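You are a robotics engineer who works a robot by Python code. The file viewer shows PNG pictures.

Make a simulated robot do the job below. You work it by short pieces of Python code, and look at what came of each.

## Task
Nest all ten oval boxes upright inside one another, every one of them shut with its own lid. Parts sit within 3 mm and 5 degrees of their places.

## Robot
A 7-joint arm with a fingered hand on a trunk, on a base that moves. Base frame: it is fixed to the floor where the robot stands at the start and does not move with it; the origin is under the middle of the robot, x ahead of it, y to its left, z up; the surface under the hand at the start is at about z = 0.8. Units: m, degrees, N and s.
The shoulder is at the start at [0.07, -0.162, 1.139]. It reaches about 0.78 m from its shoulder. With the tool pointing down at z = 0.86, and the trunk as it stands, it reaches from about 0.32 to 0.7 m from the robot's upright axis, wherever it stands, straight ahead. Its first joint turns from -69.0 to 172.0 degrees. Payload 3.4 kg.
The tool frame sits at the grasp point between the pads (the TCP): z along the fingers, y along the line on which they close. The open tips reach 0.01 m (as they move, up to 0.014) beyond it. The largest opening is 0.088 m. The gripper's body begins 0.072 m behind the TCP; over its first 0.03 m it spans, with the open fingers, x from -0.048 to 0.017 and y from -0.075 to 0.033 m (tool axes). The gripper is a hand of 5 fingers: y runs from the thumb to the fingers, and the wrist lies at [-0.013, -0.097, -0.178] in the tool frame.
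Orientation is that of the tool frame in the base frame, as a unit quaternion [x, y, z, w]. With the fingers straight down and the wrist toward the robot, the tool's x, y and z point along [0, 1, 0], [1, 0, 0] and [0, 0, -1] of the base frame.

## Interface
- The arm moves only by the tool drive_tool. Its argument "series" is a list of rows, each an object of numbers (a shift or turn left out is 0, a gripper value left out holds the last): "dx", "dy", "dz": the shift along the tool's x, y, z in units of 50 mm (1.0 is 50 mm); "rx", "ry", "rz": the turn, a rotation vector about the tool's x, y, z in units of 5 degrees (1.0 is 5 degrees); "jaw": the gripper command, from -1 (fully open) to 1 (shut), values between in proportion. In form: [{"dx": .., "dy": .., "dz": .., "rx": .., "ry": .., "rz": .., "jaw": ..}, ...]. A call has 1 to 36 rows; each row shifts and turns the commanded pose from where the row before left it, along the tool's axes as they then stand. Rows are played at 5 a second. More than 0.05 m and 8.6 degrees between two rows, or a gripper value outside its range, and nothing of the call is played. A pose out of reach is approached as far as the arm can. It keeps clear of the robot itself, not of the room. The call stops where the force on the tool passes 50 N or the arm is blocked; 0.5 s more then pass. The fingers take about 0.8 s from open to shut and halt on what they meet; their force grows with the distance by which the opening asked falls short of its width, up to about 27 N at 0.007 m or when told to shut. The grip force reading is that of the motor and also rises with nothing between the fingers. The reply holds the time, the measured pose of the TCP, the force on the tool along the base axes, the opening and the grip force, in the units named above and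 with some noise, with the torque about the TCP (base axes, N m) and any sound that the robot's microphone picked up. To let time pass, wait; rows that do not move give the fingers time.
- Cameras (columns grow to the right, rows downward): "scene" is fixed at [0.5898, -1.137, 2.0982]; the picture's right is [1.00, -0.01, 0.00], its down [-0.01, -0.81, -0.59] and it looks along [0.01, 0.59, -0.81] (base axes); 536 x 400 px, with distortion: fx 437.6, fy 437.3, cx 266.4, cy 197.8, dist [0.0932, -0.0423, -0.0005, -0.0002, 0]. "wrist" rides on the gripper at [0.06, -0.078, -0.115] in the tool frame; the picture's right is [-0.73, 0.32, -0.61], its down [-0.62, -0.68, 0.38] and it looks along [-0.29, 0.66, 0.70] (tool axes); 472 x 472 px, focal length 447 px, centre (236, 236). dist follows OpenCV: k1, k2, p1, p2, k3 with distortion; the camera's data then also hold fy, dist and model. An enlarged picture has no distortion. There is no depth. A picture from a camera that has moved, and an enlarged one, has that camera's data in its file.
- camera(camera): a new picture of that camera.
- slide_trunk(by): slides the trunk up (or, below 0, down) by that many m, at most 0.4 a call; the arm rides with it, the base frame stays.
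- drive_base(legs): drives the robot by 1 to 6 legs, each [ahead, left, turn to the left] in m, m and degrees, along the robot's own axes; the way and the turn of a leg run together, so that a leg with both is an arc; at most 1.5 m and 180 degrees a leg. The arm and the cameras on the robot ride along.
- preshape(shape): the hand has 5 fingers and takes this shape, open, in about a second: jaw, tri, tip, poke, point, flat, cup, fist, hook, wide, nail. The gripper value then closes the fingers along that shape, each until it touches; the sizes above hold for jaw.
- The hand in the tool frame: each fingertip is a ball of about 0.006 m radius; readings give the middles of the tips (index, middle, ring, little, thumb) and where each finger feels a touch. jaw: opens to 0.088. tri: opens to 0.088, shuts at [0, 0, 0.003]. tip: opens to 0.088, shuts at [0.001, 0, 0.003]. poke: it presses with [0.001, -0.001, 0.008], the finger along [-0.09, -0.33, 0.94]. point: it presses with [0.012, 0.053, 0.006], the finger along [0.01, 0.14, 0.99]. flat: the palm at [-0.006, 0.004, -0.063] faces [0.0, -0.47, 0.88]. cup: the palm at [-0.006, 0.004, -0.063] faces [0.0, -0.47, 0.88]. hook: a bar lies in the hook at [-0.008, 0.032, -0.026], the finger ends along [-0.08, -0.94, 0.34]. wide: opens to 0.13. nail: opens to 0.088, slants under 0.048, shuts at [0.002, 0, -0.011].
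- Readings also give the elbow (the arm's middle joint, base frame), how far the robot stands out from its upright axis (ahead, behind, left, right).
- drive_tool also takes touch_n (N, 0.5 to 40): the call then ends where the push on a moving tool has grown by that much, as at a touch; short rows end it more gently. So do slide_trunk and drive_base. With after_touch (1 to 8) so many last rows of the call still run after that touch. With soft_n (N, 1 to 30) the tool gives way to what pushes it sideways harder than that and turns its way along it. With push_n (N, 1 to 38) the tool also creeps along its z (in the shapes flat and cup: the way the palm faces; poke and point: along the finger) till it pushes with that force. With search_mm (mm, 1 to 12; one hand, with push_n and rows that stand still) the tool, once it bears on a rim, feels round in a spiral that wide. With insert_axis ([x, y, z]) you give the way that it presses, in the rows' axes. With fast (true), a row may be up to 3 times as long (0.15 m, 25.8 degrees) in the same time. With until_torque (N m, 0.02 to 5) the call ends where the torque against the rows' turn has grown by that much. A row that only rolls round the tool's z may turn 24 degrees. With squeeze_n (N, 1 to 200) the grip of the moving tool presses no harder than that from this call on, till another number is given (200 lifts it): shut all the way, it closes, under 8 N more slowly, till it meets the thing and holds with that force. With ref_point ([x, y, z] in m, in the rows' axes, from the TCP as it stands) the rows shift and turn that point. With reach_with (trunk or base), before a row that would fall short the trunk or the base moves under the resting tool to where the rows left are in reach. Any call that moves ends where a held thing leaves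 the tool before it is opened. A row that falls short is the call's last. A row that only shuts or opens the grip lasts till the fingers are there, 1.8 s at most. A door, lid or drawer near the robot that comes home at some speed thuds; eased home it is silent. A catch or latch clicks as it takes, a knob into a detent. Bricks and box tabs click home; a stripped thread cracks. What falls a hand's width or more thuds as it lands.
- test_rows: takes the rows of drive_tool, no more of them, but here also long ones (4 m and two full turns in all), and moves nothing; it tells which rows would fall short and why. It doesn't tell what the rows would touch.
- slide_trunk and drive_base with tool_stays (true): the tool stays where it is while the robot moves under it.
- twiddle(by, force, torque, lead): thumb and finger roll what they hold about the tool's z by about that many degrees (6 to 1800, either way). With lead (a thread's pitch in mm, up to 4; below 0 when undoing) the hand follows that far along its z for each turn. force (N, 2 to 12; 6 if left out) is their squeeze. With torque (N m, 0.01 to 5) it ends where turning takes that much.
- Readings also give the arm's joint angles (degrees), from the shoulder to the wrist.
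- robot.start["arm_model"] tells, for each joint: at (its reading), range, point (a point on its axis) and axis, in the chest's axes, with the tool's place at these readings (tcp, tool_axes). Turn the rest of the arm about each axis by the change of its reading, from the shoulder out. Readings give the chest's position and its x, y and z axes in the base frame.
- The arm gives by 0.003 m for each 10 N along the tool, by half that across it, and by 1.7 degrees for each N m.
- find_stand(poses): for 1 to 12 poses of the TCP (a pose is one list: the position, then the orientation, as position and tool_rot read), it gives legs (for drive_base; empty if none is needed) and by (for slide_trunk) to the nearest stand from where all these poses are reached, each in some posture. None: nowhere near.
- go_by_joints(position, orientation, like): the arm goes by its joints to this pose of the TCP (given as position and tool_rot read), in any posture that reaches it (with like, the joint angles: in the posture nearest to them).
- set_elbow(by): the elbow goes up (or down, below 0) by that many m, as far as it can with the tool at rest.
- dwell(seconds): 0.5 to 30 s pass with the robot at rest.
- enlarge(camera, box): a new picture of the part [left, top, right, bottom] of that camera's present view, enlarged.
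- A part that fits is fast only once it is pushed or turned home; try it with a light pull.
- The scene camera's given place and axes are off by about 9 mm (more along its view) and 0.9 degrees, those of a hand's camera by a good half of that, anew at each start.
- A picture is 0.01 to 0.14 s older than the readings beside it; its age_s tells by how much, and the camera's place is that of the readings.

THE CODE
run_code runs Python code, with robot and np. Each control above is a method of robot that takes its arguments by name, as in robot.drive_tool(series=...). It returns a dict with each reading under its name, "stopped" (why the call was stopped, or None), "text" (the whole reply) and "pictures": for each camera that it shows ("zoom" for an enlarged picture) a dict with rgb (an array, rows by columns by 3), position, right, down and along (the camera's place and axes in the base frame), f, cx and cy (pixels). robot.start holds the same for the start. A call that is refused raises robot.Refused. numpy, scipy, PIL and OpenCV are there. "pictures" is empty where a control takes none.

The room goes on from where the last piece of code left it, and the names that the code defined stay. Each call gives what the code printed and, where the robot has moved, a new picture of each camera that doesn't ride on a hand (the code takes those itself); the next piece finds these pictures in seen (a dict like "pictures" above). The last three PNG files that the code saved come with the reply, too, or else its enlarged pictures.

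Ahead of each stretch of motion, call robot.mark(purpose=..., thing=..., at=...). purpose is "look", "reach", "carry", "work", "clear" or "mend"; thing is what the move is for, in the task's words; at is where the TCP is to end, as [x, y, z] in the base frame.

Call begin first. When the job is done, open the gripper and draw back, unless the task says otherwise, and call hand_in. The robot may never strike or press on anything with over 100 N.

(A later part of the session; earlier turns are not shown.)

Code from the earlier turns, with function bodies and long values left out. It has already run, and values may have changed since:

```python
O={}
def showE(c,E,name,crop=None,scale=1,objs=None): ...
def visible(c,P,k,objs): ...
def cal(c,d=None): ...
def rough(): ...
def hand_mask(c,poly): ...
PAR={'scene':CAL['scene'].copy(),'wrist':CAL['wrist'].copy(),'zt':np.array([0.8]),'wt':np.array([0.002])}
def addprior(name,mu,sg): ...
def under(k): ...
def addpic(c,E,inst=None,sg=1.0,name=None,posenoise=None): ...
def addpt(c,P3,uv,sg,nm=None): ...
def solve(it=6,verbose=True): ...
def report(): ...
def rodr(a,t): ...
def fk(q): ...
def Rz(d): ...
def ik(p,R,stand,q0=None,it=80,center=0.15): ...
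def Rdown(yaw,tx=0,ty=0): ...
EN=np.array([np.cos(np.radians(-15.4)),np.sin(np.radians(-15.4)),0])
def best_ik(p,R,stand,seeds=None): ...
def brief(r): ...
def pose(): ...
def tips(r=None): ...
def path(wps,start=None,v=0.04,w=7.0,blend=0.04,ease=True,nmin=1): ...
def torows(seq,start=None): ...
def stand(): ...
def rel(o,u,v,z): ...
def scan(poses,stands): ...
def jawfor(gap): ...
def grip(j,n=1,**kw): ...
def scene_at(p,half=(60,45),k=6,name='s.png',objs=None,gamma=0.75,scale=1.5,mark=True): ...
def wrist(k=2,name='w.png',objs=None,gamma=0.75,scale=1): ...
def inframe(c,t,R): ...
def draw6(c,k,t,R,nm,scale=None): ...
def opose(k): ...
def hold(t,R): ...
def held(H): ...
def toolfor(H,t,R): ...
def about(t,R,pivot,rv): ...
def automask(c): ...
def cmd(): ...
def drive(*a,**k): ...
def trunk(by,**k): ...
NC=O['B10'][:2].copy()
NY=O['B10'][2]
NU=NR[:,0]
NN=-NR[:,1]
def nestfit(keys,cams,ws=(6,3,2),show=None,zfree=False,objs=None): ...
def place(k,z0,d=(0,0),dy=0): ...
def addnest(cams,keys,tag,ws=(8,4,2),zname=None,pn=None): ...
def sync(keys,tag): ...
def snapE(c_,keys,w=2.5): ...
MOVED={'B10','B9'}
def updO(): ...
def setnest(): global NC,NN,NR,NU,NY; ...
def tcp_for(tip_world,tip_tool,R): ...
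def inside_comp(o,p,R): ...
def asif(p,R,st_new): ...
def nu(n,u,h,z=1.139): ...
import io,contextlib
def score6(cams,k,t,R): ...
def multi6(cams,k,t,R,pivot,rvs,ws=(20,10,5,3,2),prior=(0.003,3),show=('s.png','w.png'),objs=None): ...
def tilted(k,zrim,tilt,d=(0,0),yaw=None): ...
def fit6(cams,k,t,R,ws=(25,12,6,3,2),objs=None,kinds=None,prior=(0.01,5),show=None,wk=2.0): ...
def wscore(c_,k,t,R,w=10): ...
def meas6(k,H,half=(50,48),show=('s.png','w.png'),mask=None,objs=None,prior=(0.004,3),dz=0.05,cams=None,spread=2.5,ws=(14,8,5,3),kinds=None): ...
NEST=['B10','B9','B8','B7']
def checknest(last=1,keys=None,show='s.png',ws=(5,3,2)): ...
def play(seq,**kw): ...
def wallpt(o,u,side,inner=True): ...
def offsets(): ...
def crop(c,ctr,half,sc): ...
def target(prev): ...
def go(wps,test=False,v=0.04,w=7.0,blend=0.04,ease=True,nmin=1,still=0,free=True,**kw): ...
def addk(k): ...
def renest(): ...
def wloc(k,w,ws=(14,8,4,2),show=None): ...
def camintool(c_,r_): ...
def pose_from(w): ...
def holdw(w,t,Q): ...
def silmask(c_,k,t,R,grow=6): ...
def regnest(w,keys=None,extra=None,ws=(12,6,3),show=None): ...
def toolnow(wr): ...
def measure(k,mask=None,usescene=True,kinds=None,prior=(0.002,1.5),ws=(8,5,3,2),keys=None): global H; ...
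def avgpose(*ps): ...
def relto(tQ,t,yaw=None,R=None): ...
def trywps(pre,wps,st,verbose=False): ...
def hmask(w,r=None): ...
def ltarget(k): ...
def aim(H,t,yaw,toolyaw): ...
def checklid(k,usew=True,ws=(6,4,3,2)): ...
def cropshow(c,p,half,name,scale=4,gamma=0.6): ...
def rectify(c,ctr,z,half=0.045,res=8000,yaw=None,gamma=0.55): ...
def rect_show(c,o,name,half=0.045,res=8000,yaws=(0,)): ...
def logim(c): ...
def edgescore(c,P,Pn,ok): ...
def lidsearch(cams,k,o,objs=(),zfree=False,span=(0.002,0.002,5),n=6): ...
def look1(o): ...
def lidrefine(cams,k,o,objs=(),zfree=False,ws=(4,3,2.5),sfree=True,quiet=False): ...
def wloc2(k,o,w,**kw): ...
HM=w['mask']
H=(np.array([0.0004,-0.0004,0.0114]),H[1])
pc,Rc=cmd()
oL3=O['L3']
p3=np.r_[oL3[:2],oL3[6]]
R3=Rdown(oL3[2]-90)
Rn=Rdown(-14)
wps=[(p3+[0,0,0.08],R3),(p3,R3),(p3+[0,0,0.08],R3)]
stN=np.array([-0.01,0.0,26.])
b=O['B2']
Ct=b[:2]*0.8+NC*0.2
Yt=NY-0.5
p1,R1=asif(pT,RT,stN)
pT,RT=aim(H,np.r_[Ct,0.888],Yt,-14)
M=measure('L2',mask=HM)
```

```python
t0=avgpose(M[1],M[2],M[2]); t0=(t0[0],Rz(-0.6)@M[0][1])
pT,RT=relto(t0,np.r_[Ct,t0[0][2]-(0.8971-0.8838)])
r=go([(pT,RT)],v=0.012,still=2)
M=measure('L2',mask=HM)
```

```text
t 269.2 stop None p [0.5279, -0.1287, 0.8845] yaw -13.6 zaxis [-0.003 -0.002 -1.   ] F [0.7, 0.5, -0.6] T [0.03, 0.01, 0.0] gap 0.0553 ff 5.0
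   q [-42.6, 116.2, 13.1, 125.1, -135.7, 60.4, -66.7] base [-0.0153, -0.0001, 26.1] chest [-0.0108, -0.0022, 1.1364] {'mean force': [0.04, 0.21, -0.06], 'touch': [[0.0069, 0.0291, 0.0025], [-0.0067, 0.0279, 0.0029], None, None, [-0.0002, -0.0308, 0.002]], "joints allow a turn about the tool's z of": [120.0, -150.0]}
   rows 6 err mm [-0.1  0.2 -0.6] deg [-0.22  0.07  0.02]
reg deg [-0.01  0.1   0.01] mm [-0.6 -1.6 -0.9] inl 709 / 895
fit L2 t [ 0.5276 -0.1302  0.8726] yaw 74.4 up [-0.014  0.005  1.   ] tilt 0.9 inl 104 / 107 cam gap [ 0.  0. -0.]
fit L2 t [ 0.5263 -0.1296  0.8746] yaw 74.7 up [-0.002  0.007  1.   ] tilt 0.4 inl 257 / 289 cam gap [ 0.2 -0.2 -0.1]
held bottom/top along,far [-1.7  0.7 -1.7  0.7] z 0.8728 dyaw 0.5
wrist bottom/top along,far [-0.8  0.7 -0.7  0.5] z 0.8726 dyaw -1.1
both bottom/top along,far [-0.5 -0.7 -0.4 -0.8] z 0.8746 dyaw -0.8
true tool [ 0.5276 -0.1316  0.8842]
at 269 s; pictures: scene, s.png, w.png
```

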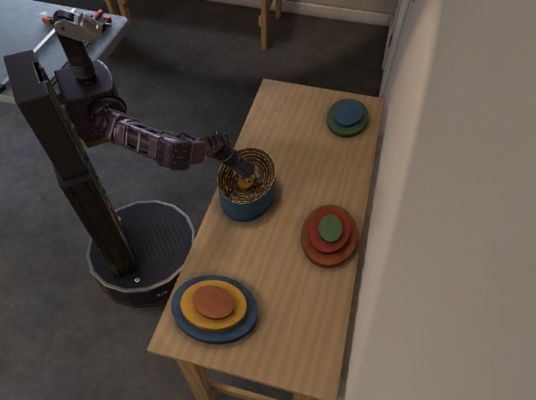

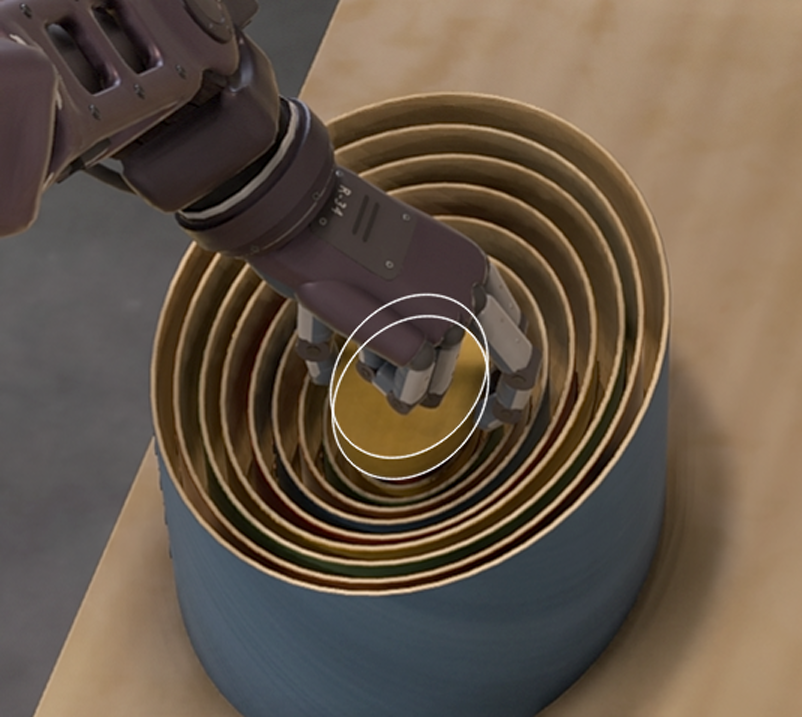

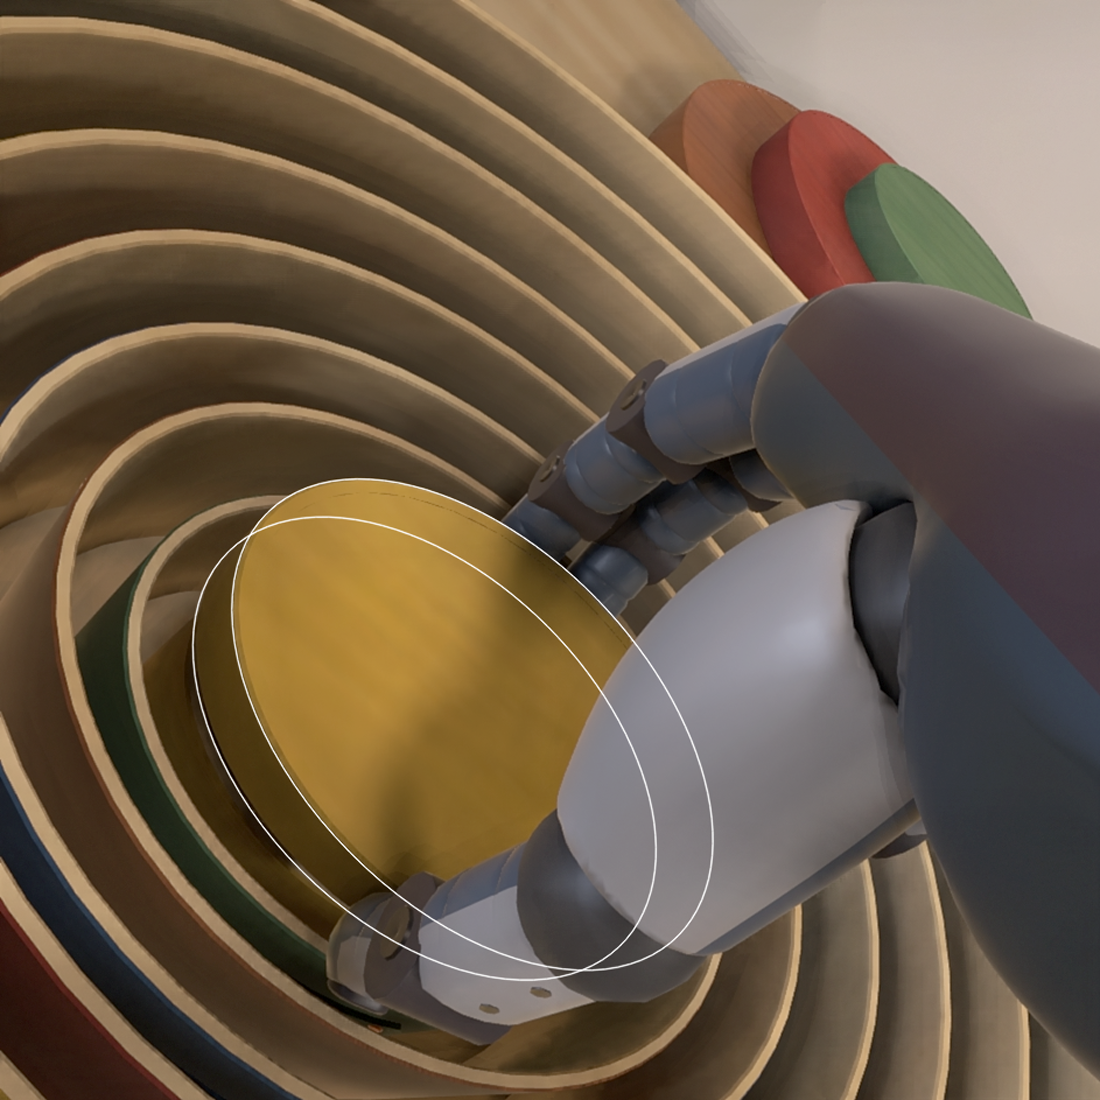

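```python
def release_check(k,gap):
    grip(jawfor(gap),n=1); return lidcheck(k)
def lidcheck(k,init=True,usew=True):
    n=int(k[1:]); b=O['B%d'%n]; objs=['B%d'%j for j in range(10,n,-1)]; h=PAR['s'+k][2]
    o=np.r_[b[:3],PAR['s'+k][:2],b[6]+0.0034-h,b[6]+0.0034] if init else O[k].copy()
    c=scene_at(np.r_[NC,0.89],half=(42,42),name=None); cams=[c]
    if usew:
        w=wrist(name=None); w['mask']=hmask(w); wr=regnest(w,keys=objs) if objs else w; cams.append(wr)
    o=lidsearch(cams,k,o,objs=objs,span=(0.003,0.003,6),n=4)
    lidrefine(cams,k,o,objs=objs,zfree=True); o=lidrefine(cams,k,o,objs=objs)
    print('vs box: along %.1f far %.1f yaw %.1f'%((o[:2]-b[:2])@NU[:2]*1e3,(o[:2]-b[:2])@NN[:2]*1e3,o[2]-b[2]))
    O[k]=o; MOVED.add(k)
    hf=o[3]+0.025
    for c_,nm in zip(cams,('s.png','w.png')): rect_show(c_,o,nm,half=hf,res=450/hf,yaws=(o[2]-NY,))
    return cams
robot.mark(purpose='clear',thing='yellow lid 2',at=[0.53,-0.13,0.96])
cams=release_check('L2',0.0635)
```

```text
t 270.3 stop None p [0.5278, -0.1287, 0.8845] yaw -13.6 zaxis [-0.003 -0.002 -1.   ] F [-0.1, 0.6, -0.1] T [0.0, 0.03, -0.02] gap 0.0632 ff 0.2
   q [-42.6, 116.2, 13.1, 125.1, -135.7, 60.4, -66.7] base [-0.0153, -0.0001, 26.1] chest [-0.0105, -0.0033, 1.1362] {'mean force': [-0.01, -0.02, 0.06], "joints allow a turn about the tool's z of": [120.0, -150.0]}
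   tips [[0.0064, 0.0382, 0.0033], [-0.0069, 0.0381, 0.0036], [-0.0206, -0.0051, -0.0492], [-0.0311, -0.006, -0.0549], [0.0008, -0.0388, 0.0018]]
reg deg [-0.02  0.01  0.03] mm [-0.4 -1.3 -1.2] inl 776 / 984
L2 score 112.4/283 along -1.0 far -1.0 yaw 0.2 ztop 0.8663
L2 score 112.3/283 along -0.5 far -1.0 yaw -1.3 ztop 0.8663
L2 score 112.3/283 along -0.5 far -1.0 yaw -1.3 ztop 0.8663
L2 along -0.5 far -1.1 yaw -0.6 ztop 0.8665 ds -0.16 inl 327 / 334
L2 along -0.5 far -1.0 yaw -0.7 ztop 0.8663 ds -0.16 inl 332 / 332
vs box: along 0.6 far 0.1 yaw -1.7
at 270 s; pictures: scene, s.png, w.png
```

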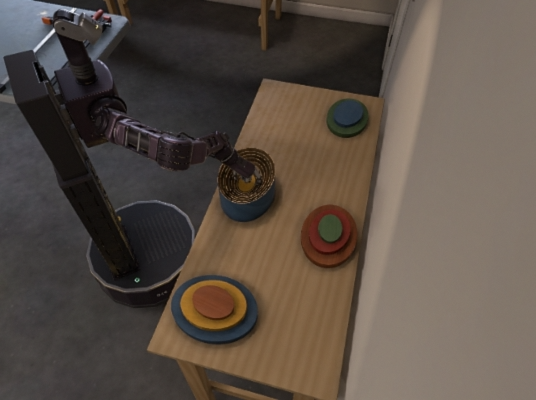

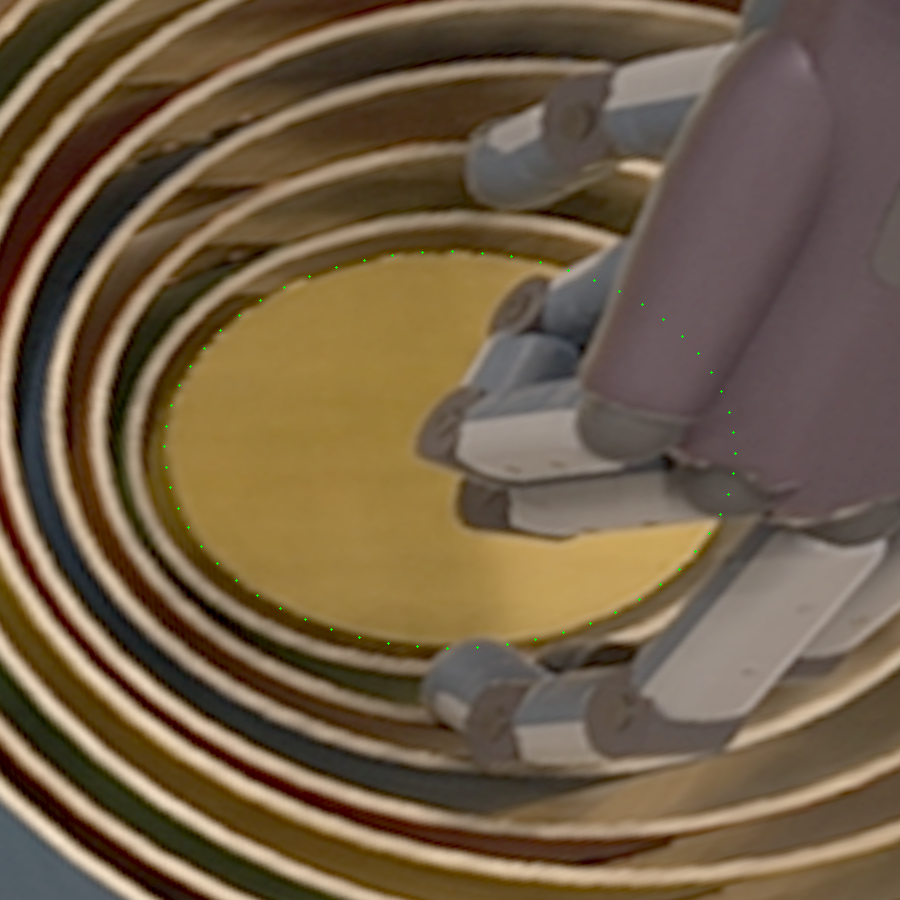

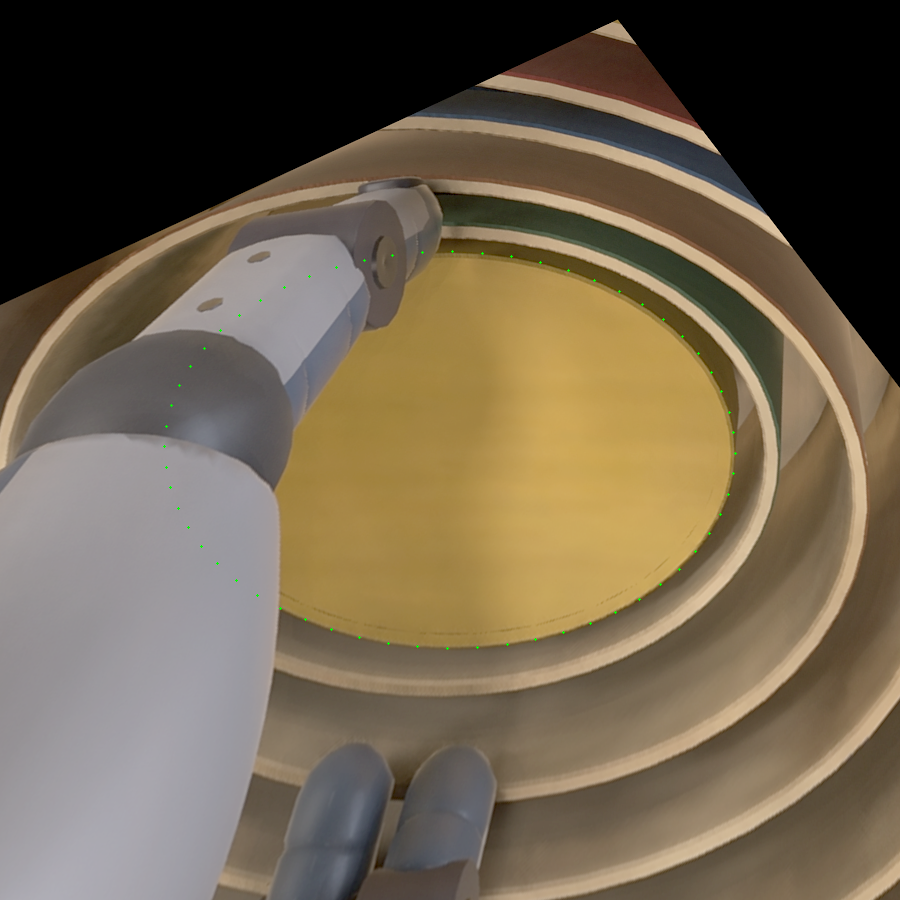

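```python
NEST[:]=[k for k in NEST if k not in('L1','B2')]+['L2']
stB=np.array([0.14,-0.14,26.]); pc,Rc=cmd()
print(trywps([(pc+[0,0,0.07],Rc)],[(p3+[0,0,0.09],R3),(p3,R3),(p3+[0,0,0.09],R3)],stB))
p1,R1=asif(p3+[0,0,0.092],R3,stB); print(p1)
r=go([(pc+[0,0,0.065],Rc),(p1,R1,-1)],v=0.04)
robot.mark(purpose='reach',thing='green lid 3',at=[float(x) for x in p3])
r=drive(*stB)
c=checknest(); offsets()
w=wrist(name=None); w['mask']=hmask(w); o=wloc('L3',w); Rg=Rdown(o[2]-90)
r=go([(np.r_[o[:2],o[6]+0.016],Rg)],v=0.03,still=2)
w=wrist(name=None); w['mask']=hmask(w); o=wloc('L3',w,show=['w.png']); print(o); o6=wloc('L6',w)
```

```text
(9, 'every row is in reach')
[ 0.66409463 -0.18201462  0.95084416]
t 272.5 stop None p [0.6635, -0.1821, 0.9497] yaw -7.9 zaxis [ 0.  0. -1.] F [0.0, 0.3, 0.1] T [-0.01, 0.01, 0.03] gap 0.0871 ff 0.1
   q [-41.5, 121.8, 14.1, 89.2, -102.6, 38.8, -111.8] base [-0.0153, -0.0001, 26.1] chest [-0.0102, -0.0033, 1.1362] {"joints allow a turn about the tool's z of": [80.0, -30.0]}
   rows 8 err mm [-0.6 -0.1 -1.1] deg [ 0.    0.   -0.06]
t 274.6 stop None p [0.8128, -0.3219, 0.9498] yaw -8.0 zaxis [-0.001  0.002 -1.   ] F [0.6, 0.7, 0.3] T [0.01, 0.0, 0.02] gap 0.0871 ff 0.0
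   q [-41.5, 121.8, 14.1, 89.2, -102.6, 38.8, -111.7] base [0.1381, -0.1407, 26.0] chest [0.1401, -0.1399, 1.1367] 
B10 along 0.1 far 0.1 mm yaw 0.1 ztop 0.9141 inl 225 / 231
B9 along -1.1 far -0.5 mm yaw -0.1 ztop 0.9077 inl 204 / 221
B8 along 0.4 far 0.5 mm yaw -2.6 ztop 0.9013 inl 173 / 196
B7 along 0.8 far -1.4 mm yaw -2.4 ztop 0.8949 inl 141 / 160
B6 along 0.0 far -0.1 mm yaw -1.5 ztop 0.8885 inl 111 / 131
B5 along -0.5 far -1.3 mm yaw 4.1 ztop 0.8822 inl 49 / 68
B4 along 2.4 far -0.8 mm yaw -8.0 ztop 0.8758 inl 26 / 33
B3 along 0.6 far -1.9 mm yaw -3.8 ztop 0.8694 inl 11 / 22
L2 along -1.2 far -0.9 mm yaw -15.8 ztop 0.8663 inl 26 / 37
B10 abs 0.1 0.1 yaw 0.1
B9 abs -1.1 -0.5 yaw -0.1  rel -1.2 -0.5 |1.3| yaw -0.3
B8 abs 0.4 0.5 yaw -2.6  rel 1.5 1.0 |1.8| yaw -2.5
B7 abs 0.8 -1.4 yaw -2.4  rel 0.4 -2.0 |2.0| yaw 0.2
B6 abs 0.0 -0.1 yaw -1.5  rel -0.7 1.4 |1.5| yaw 1.0
B5 abs -0.5 -1.3 yaw 4.1  rel -0.5 -1.3 |1.4| yaw 5.6
B4 abs 2.4 -0.8 yaw -8.0  rel 2.9 0.6 |3.0| yaw -12.1
B3 abs 0.6 -1.9 yaw -3.8  rel -1.8 -1.1 |2.2| yaw 4.2
L2 abs -1.2 -0.9 yaw -15.8  rel -1.8 1.0 |2.1| yaw -12.1
fit L3 t [ 0.8134 -0.322   0.8435] yaw 81.9 up [0.004 0.    1.   ] tilt 0.2 inl 116 / 118 cam gap [-0. -0. -0.]
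t 276.2 stop None p [0.8142, -0.3205, 0.8749] yaw -8.0 zaxis [-0.001  0.002 -1.   ] F [-0.3, 0.6, -0.6] T [0.01, -0.01, 0.0] gap 0.0871 ff 0.1
   q [-55.9, 122.8, 16.3, 86.3, -114.4, 30.8, -98.1] base [0.1382, -0.1408, 26.0] chest [0.1397, -0.1396, 1.1367] {'mean force': [-0.17, -0.14, -0.28], "joints allow a turn about the tool's z of": [60.0, -10.0]}
   rows 7 err mm [0.8 1.5 1. ] deg [0.09 0.08 0.02]
fit L3 t [ 0.814  -0.3202  0.8456] yaw 81.9 up [ 0.004 -0.     1.   ] tilt 0.2 inl 145 / 152 cam gap [-0.  0.  0.]
[ 8.14012528e-01 -3.20189780e-01  8.18702581e+01  5.46291673e-02
  3.93586855e-02  8.45647002e-01  8.60059817e-01]
fit L6 t [ 0.8141 -0.3201  0.8246] yaw 65.8 up [ 0.001 -0.     1.   ] tilt 0.1 inl 53 / 53 cam gap [0. 0. 0.]
at 276 s; pictures: scene, s.png, w.png
```

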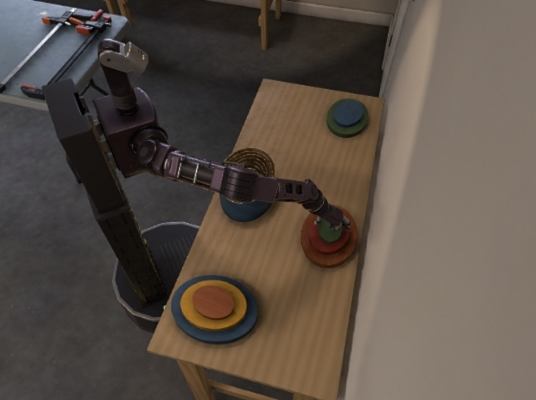

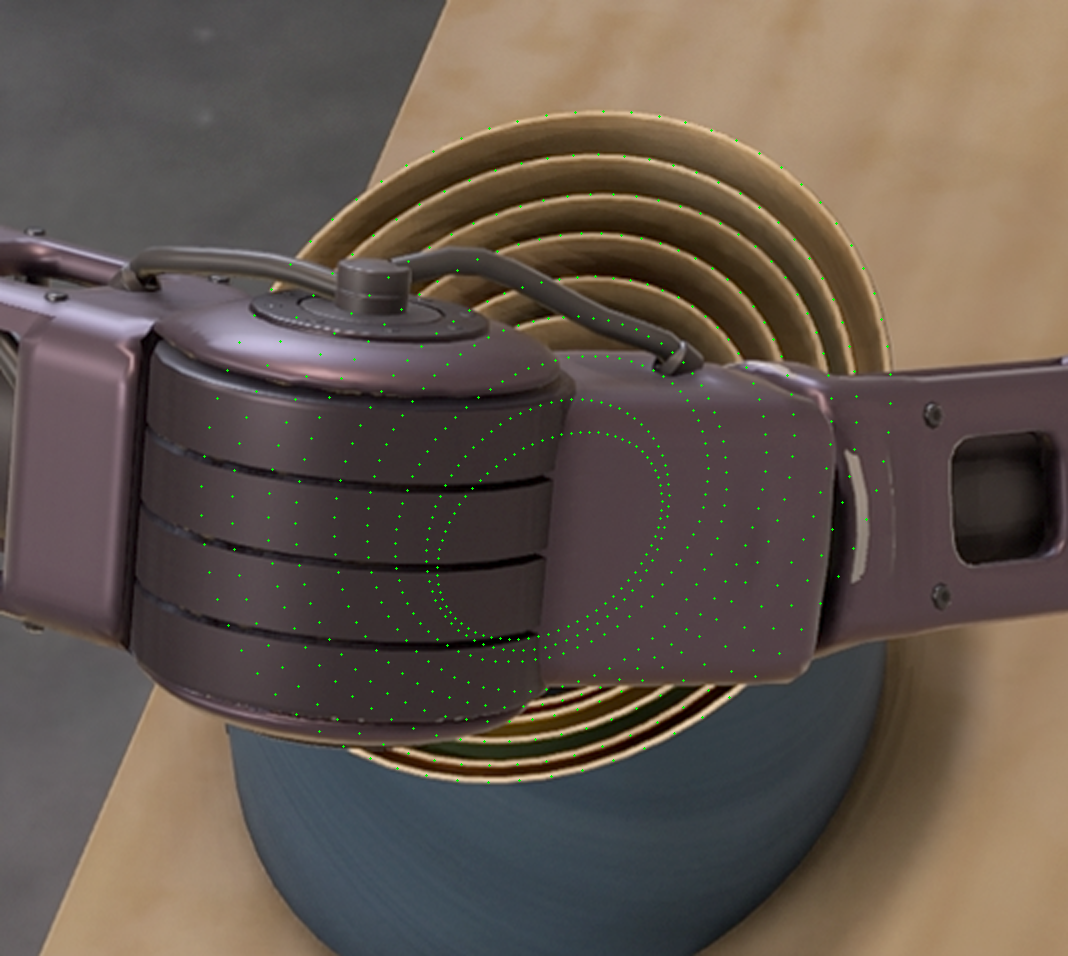

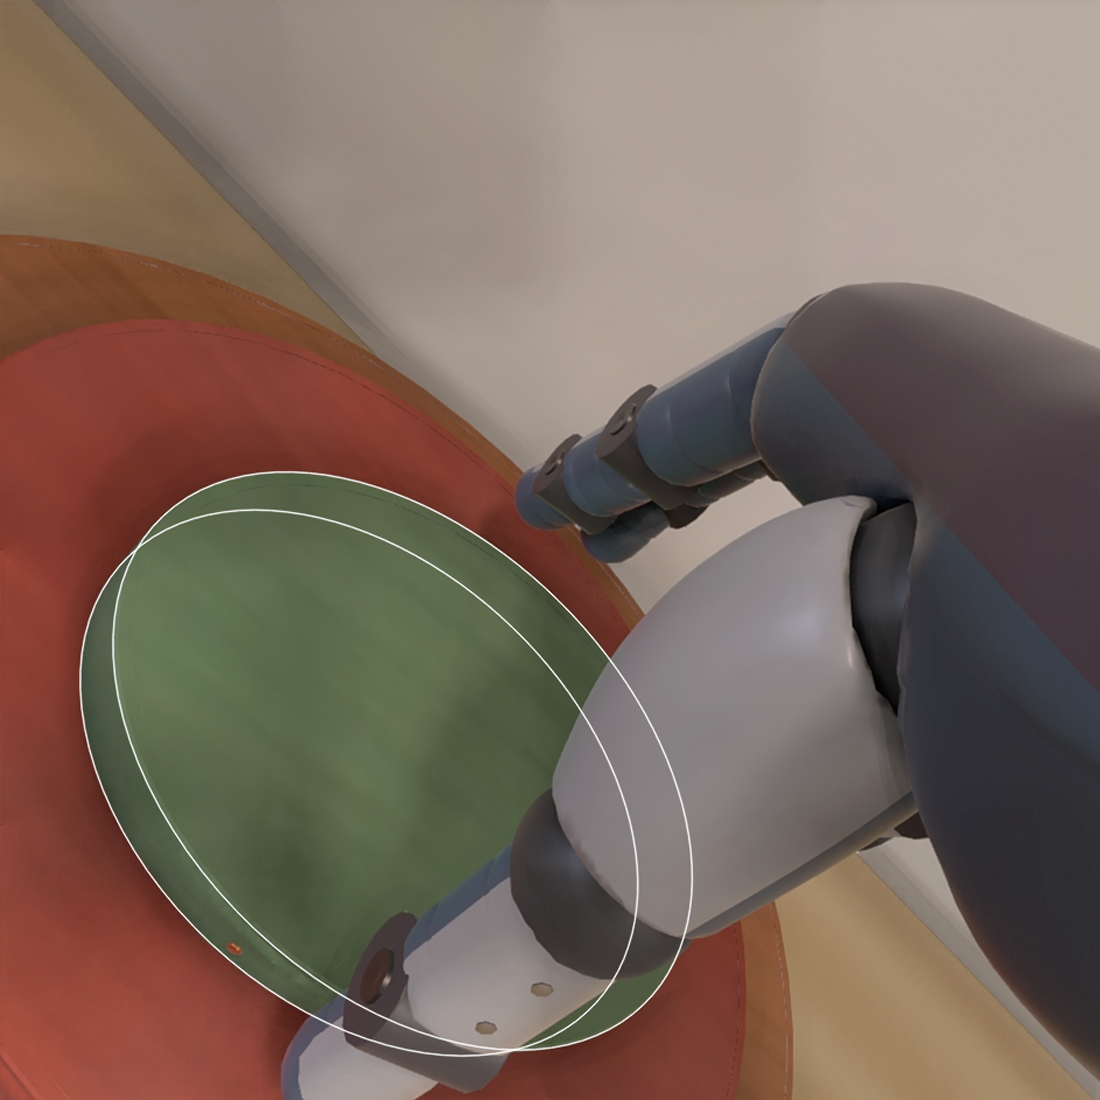

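```python
for k,(a_,f_,y_) in dict(B10=(0,0.02,0),B9=(-1.3,-.62,-.3),B8=(0,.1,-3.1),B7=(.4,-1.8,-2.8),B6=(-.33,-.6,-2.2),B5=(.4,-1.7,-.9),B4=(.1,-.7,-2.2),B3=(-1.3,-1.1,1.15),L2=(-.5,-1.0,-.7)).items():
    O[k][:2]=NC+a_*1e-3*NU[:2]+f_*1e-3*NN[:2]; O[k][2]=NY+y_
_checknest=checknest
def checknest(**kw):
    sv={k:O[k].copy() for k in NEST}; buf=io.StringIO()
    with contextlib.redirect_stdout(buf): c=_checknest(**kw)
    n=[int(l.split('inl')[1].split('/')[0]) for l in buf.getvalue().splitlines() if l.startswith('B')]
    if min(n)<320:
        O.update(sv); print('nest partly hidden, model kept',n)
    else: print(n,buf.getvalue().splitlines()[-1]); offsets()
    return c
Rg=Rdown(o[2]-90)
r=go([(np.r_[o[:2]-Rg[:2,1]*0.0002,o[6]-0.0012],Rg,-1)],v=0.012,still=2)
p,R=pose(); print('off',np.round(R.T@(np.r_[o[:2],o[6]]-p)*1e3,1))
grip(1,squeeze_n=5)
w=wrist(name=None); w['mask']=hmask(w); HM=w['mask']
o2=wloc2('L3',o,w,ws=(10,6,3,2),show=['w.png']); print(o2)
H=holdw(w,np.r_[o2[:2],o2[5]],Rz(o2[2])); print(H)
```

```text
t 277.5 stop None p [0.8153, -0.3197, 0.8592] yaw -8.0 zaxis [-0.001  0.002 -1.   ] F [0.3, 0.1, 0.7] T [0.02, -0.03, -0.04] gap 0.0871 ff 0.2
   q [-59.4, 123.2, 17.4, 85.2, -117.2, 29.6, -95.0] base [0.1382, -0.1408, 26.0] chest [0.1398, -0.1395, 1.1367] {'mean force': [0.36, -0.08, -0.03], "joints allow a turn about the tool's z of": [50.0, -10.0]}
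   rows 6 err mm [1.5 0.5 0.3] deg [0.09 0.08 0.1 ]
off [-0.7 -1.2 -0.9]
t 278.5 stop None p [0.815, -0.3198, 0.8592] yaw -8.0 zaxis [-0.001  0.002 -1.   ] F [-0.2, 0.7, 1.3] T [-0.01, -0.02, 0.03] gap 0.0783 ff 5.4
   q [-59.4, 123.2, 17.4, 85.3, -117.1, 29.6, -95.0] base [0.1382, -0.1408, 26.0] chest [0.1397, -0.1395, 1.1368] {'mean force': [-0.19, -0.1, 0.15], 'touch': [None, [-0.0074, 0.0372, 0.0034], None, None, [0.0002, -0.0398, -0.0008]], "joints allow a turn about the tool's z of": [50.0, -10.0]}
   tips [[0.0077, 0.0463, 0.0038], [-0.007, 0.042, 0.0027], [-0.0209, -0.0055, -0.0471], [-0.0304, -0.0058, -0.0518], [0.0002, -0.0472, 0.0018]]
fit L3t t [ 0.8101 -0.3215  0.8448] yaw 82.0 up [0.004 0.004 1.   ] tilt 0.3 inl 129 / 136 cam gap [-0. -0. -0.]
[ 8.10129524e-01 -3.21492458e-01  8.19842331e+01  5.46291673e-02
  3.93586855e-02  8.44846679e-01  8.59259495e-01]
(array([-0.00092055, -0.0025152 ,  0.01329777]), array([[ 9.99999775e-01,  3.65130117e-04, -5.62922521e-04],
       [ 3.64460357e-04, -9.99999226e-01, -1.18943464e-03],
       [-5.63356383e-04,  1.18922921e-03, -9.99999134e-01]]))
at 278 s; pictures: scene, w.png
```

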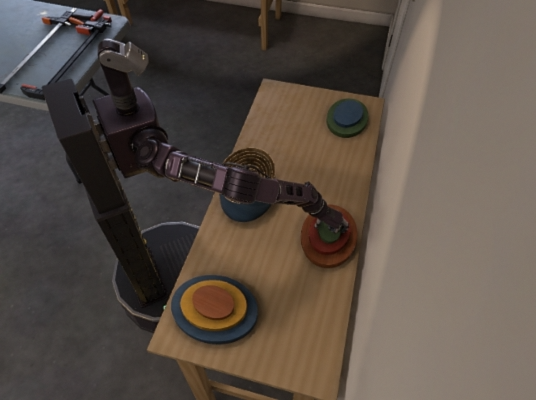

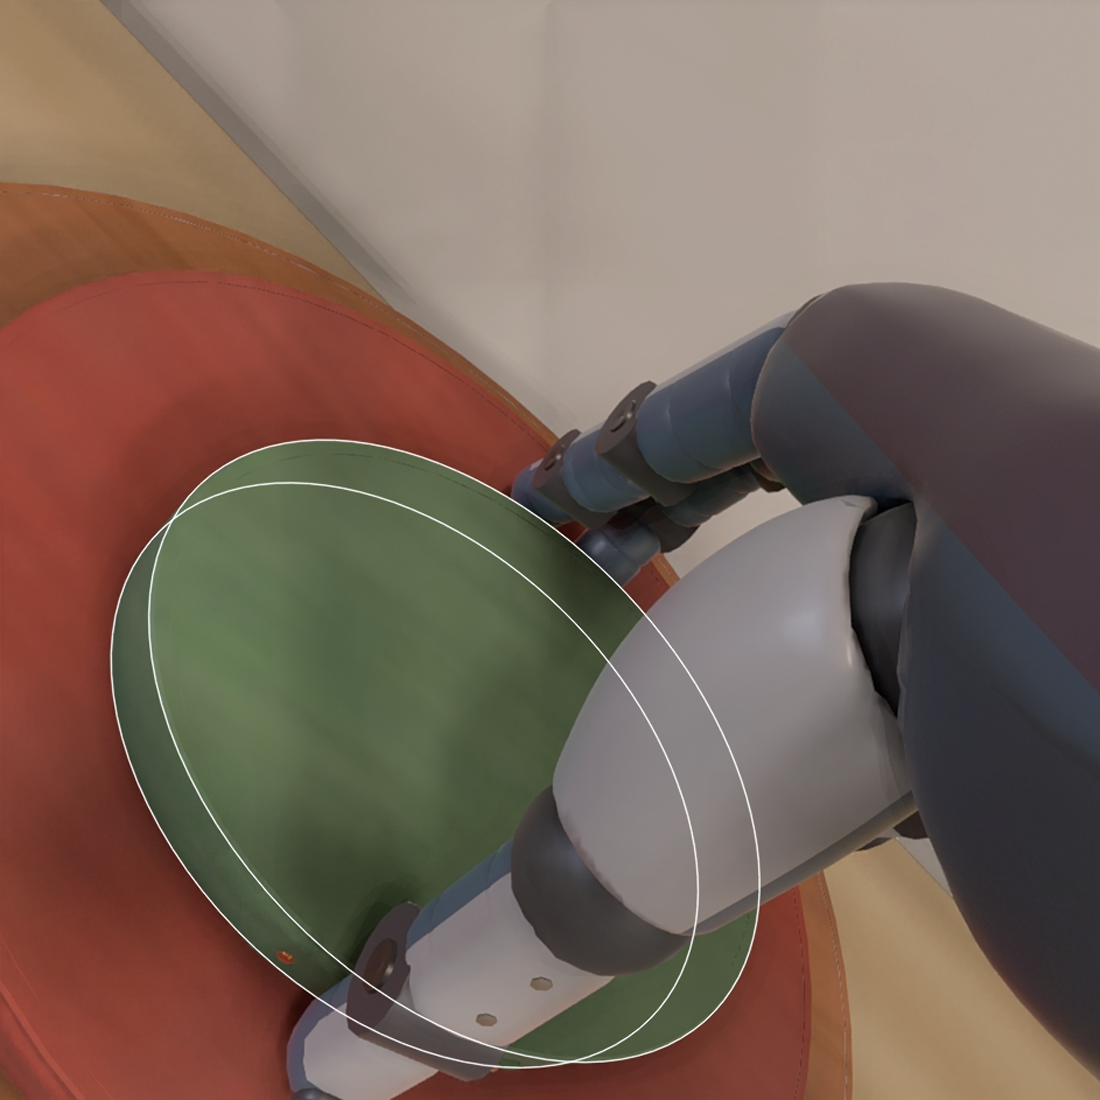

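```python
grip(1,squeeze_n=11)
w=wrist(name=None); w['mask']=hmask(w); HM=w['mask']
o2=wloc2('L3',o2,w,ws=(10,6,3,2),show=['w.png']); print(o2)
H=holdw(w,np.r_[o2[:2],o2[5]],Rz(o2[2])); print(H)
```

```text
t 279.2 stop None p [0.815, -0.3198, 0.8593] yaw -8.0 zaxis [-0.001  0.002 -1.   ] F [-0.4, 0.6, 0.3] T [-0.03, 0.07, 0.0] gap 0.0765 ff 10.7
   q [-59.3, 123.2, 17.4, 85.2, -117.0, 29.6, -95.1] base [0.1382, -0.1408, 26.0] chest [0.1397, -0.1395, 1.1367] {'mean force': [-0.14, 0.27, 0.76], 'touch': [[0.0068, 0.0384, -0.0006], [-0.0066, 0.039, 0.004], None, None, [0.0007, -0.039, -0.0007]], "joints allow a turn about the tool's z of": [50.0, -10.0]}
   tips [[0.0072, 0.0431, 0.004], [-0.007, 0.042, 0.0027], [-0.0211, -0.0065, -0.0517], [-0.0305, -0.0052, -0.0568], [-0.0002, -0.0437, 0.0025]]
fit L3t t [ 0.8119 -0.3218  0.8449] yaw 82.0 up [0.002 0.003 1.   ] tilt 0.2 inl 129 / 134 cam gap [ 0. -0.  0.]
[ 8.11884820e-01 -3.21806614e-01  8.20463983e+01  5.46291673e-02
  3.93586855e-02  8.44919155e-01  8.59331971e-01]
(array([-0.00105701, -0.00067689,  0.01331169]), array([[ 9.99999437e-01, -6.69515835e-04, -8.22657444e-04],
       [-6.70784960e-04, -9.99998584e-01, -1.54340736e-03],
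       [-8.21622943e-04,  1.54395832e-03, -9.99998471e-01]]))
at 279 s; pictures: scene, w.png
```

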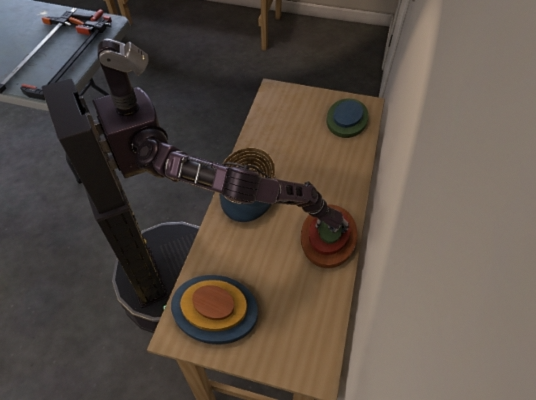

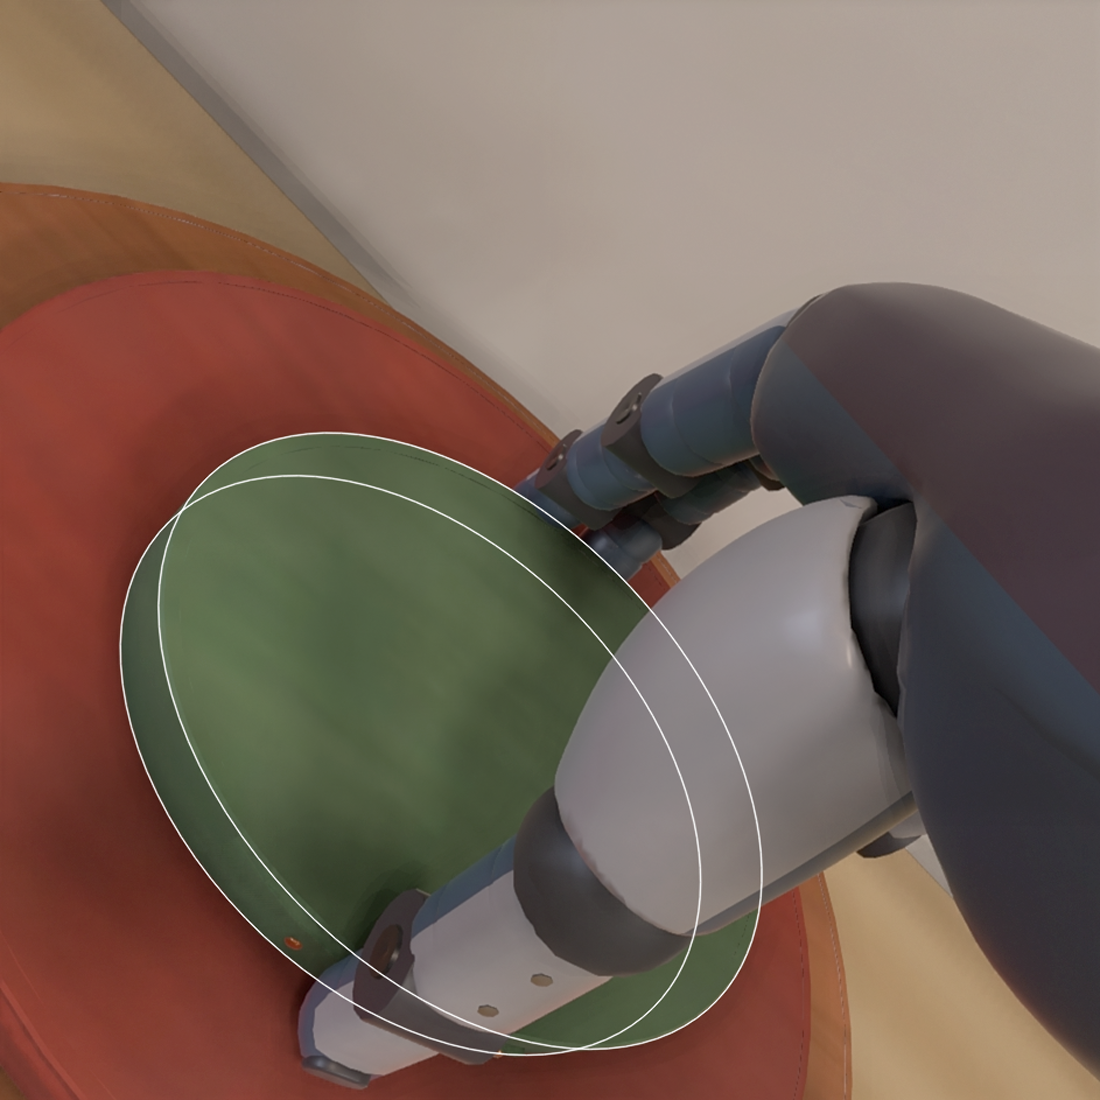

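```python
pc,Rc=cmd(); oL4=O['L4']; p4=np.r_[oL4[:2],oL4[6]-0.004]; R4=Rdown(oL4[2]-270); Rn=Rdown(-14)
wps=[(np.r_[NC,0.955],Rn),(np.r_[NC,0.889],Rn),(np.r_[NC,0.955],Rn),(p4+[0,0,0.08],R4),(p4,R4),(p4+[0,0,0.08],R4),(np.r_[NC,0.955],Rn),(np.r_[NC,0.888],Rn)]
for x in(-0.03,0.03,0.08):
  for y in(0.0,0.06,0.12):
    for h in(10,20,30):
        st=np.array([x,y,h]); k_,t_=trywps([(pc+[0,0,0.07],Rc)],wps,st)
        print(st,k_,t_[:90])
```

```text
[-0.03  0.   10.  ] 38 every row is in reach
[-0.03  0.   20.  ] 37 every row is in reach
[-0.03  0.   30.  ] 36 every row is in reach
[-0.03  0.06 10.  ] 37 would fall short: row 21, 22 (row 21: joint 1 at its end (1 is at the shoulder); short by 
[-0.03  0.06 20.  ] 36 would fall short: row 20, 21 (row 20: joint 1 at its end (1 is at the shoulder); short by 
[-0.03  0.06 30.  ] 36 would fall short: row 21 (row 21: the arm is stretched; short by 0.025 m and 0.0 degrees; 
[-0.03  0.12 10.  ] 36 would fall short: row 18, 19, 20, 21 (row 18: joint 1 at its end (1 is at the shoulder); s
[-0.03  0.12 20.  ] 35 would fall short: row 18, 19, 20 (row 18: joint 1 at its end (1 is at the shoulder); short
[-0.03  0.12 30.  ] 37 would fall short: row 19, 20, 21 (row 19: the arm is stretched; short by 0.005 m and 1.0 d
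[ 0.03  0.   10.  ] 39 every row is in reach
[ 0.03  0.   20.  ] 38 every row is in reach
[ 0.03  0.   30.  ] 37 every row is in reach
[ 0.03  0.06 10.  ] 38 every row is in reach
[ 0.03  0.06 20.  ] 37 every row is in reach
[ 0.03  0.06 30.  ] 38 every row is in reach
[ 0.03  0.12 10.  ] 37 would fall short: row 20, 21 (row 20: joint 1 at its end (1 is at the shoulder); short by 
[ 0.03  0.12 20.  ] 37 would fall short: row 20 (row 20: the arm is stretched; short by 0.01 m and 2.0 degrees; a
[ 0.03  0.12 30.  ] 38 would fall short: row 21, 22, 25, 26, 27, 28, 29, 30, 31, 32, 36 (row 21: the arm is stret
[ 0.08  0.   10.  ] 39 every row is in reach
[ 0.08  0.   20.  ] 38 would fall short: row 7, 10 (row 7: joint 4 at its end (1 is at the shoulder); short by 0.
[ 0.08  0.   30.  ] 38 would fall short: row 7 (row 7: joint 4 at its end (1 is at the shoulder); short by 0.032 
[ 0.08  0.06 10.  ] 38 every row is in reach
[ 0.08  0.06 20.  ] 38 every row is in reach
[ 0.08  0.06 30.  ] 39 would fall short: row 7 (row 7: joint 4 at its end (1 is at the shoulder); short by 0.016 
[ 0.08  0.12 10.  ] 37 every row is in reach
[ 0.08  0.12 20.  ] 38 every row is in reach
[ 0.08  0.12 30.  ] 39 every row is in reach
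at 279 s; pictures: scene
```

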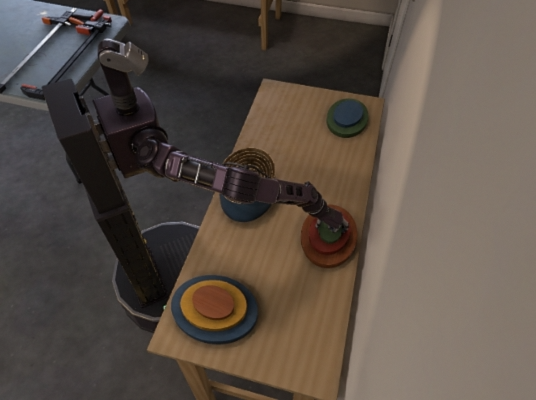

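```python
stN=np.array([0.02,0.015,21.])
b=O['B3']; Ct=b[:2]*0.7+O['B4'][:2]*0.3; Yt=NY-0.2; Zt=b[6]+0.0034-PAR['sL3'][2]
pT,RT=aim(H,np.r_[Ct,0.94],Yt,-14)
p1,R1=asif(pT,RT,stN)
robot.mark(purpose='carry',thing='green lid 3',at=[float(Ct[0]),float(Ct[1]),0.889])
r=go([(pc+[0,0,0.05],Rc),(p1,R1)],v=0.035)
r=drive(*stN)
pT,RT=aim(H,np.r_[Ct,0.892],Yt,-14)
r=go([(pT,RT)],v=0.025,still=2)
M=measure('L3',mask=HM)
```

```text
t 281.6 stop None p [0.6552, -0.239, 0.9519] yaw -9.5 zaxis [ 0.004 -0.007 -1.   ] F [-0.5, -0.2, -0.9] T [-0.02, 0.04, -0.02] gap 0.0754 ff 11.4
   q [-29.3, 119.7, 13.0, 132.3, -124.7, 64.1, -72.5] base [0.1382, -0.1408, 26.0] chest [0.1399, -0.1399, 1.1374] {'touch': [[0.0075, 0.0378, -0.0009], [-0.0063, 0.0386, 0.0029], None, None, [-0.0004, -0.0387, 0.0002]], "joints allow a turn about the tool's z of": [80.0, -50.0]}
   rows 9 err mm [-3.  -1.  -1.4] deg [-0.39 -0.3  -0.26]
t 283.5 stop None p [0.5239, -0.1283, 0.9527] yaw -14.5 zaxis [ 0.002 -0.006 -1.   ] F [-1.6, 0.0, 0.0] T [-0.01, 0.01, 0.02] gap 0.0763 ff 11.6
   q [-29.2, 119.8, 13.0, 132.2, -124.4, 64.0, -72.7] base [0.0169, 0.0203, 21.0] chest [0.0177, 0.0185, 1.1369] {'touch': [[0.0075, 0.0369, -0.0011], [-0.0069, 0.0391, 0.0031], None, None, [-0.0004, -0.0392, 0.0]]}
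t 285.1 stop None p [0.5283, -0.1283, 0.9055] yaw -14.1 zaxis [-0.001 -0.006 -1.   ] F [0.4, -0.4, 0.2] T [-0.02, -0.01, 0.02] gap 0.0762 ff 10.6
   q [-40.8, 119.8, 14.7, 130.1, -134.2, 61.8, -66.1] base [0.0168, 0.0204, 21.0] chest [0.0198, 0.0169, 1.1365] {'mean force': [-0.03, -0.02, -0.31], 'touch': [[0.0072, 0.0379, -0.0013], [-0.0069, 0.0394, 0.0028], None, None, [-0.0008, -0.0386, 0.0001]], "joints allow a turn about the tool's z of": [100.0, -140.0]}
   rows 6 err mm [0.4 0.1 0.2] deg [-0.3  -0.06  0.19]
reg deg [ 0.    0.05 -0.03] mm [ 1.2 -1.8 -0.9] inl 645 / 757
fit L3 t [ 0.5287 -0.1314  0.8902] yaw 75.4 up [-0.001 -0.008  1.   ] tilt 0.4 inl 129 / 134 cam gap [ 0.  0. -0.]
fit L3 t [ 0.528  -0.1309  0.8908] yaw 75.8 up [ 0.001 -0.012  1.   ] tilt 0.7 inl 263 / 303 cam gap [ 0.5 -0.4 -0.3]
held bottom/top along,far [-2.   2.  -1.9  1.9] z 0.8905 dyaw 0.1
wrist bottom/top along,far [-1.7  2.2 -1.8  2.2] z 0.8902 dyaw -0.4
both bottom/top along,far [-1.4  1.4 -1.5  1.5] z 0.8908 dyaw -0.0
true tool [ 0.5293 -0.1307  0.9038]
at 285 s; pictures: scene, s.png, w.png
```

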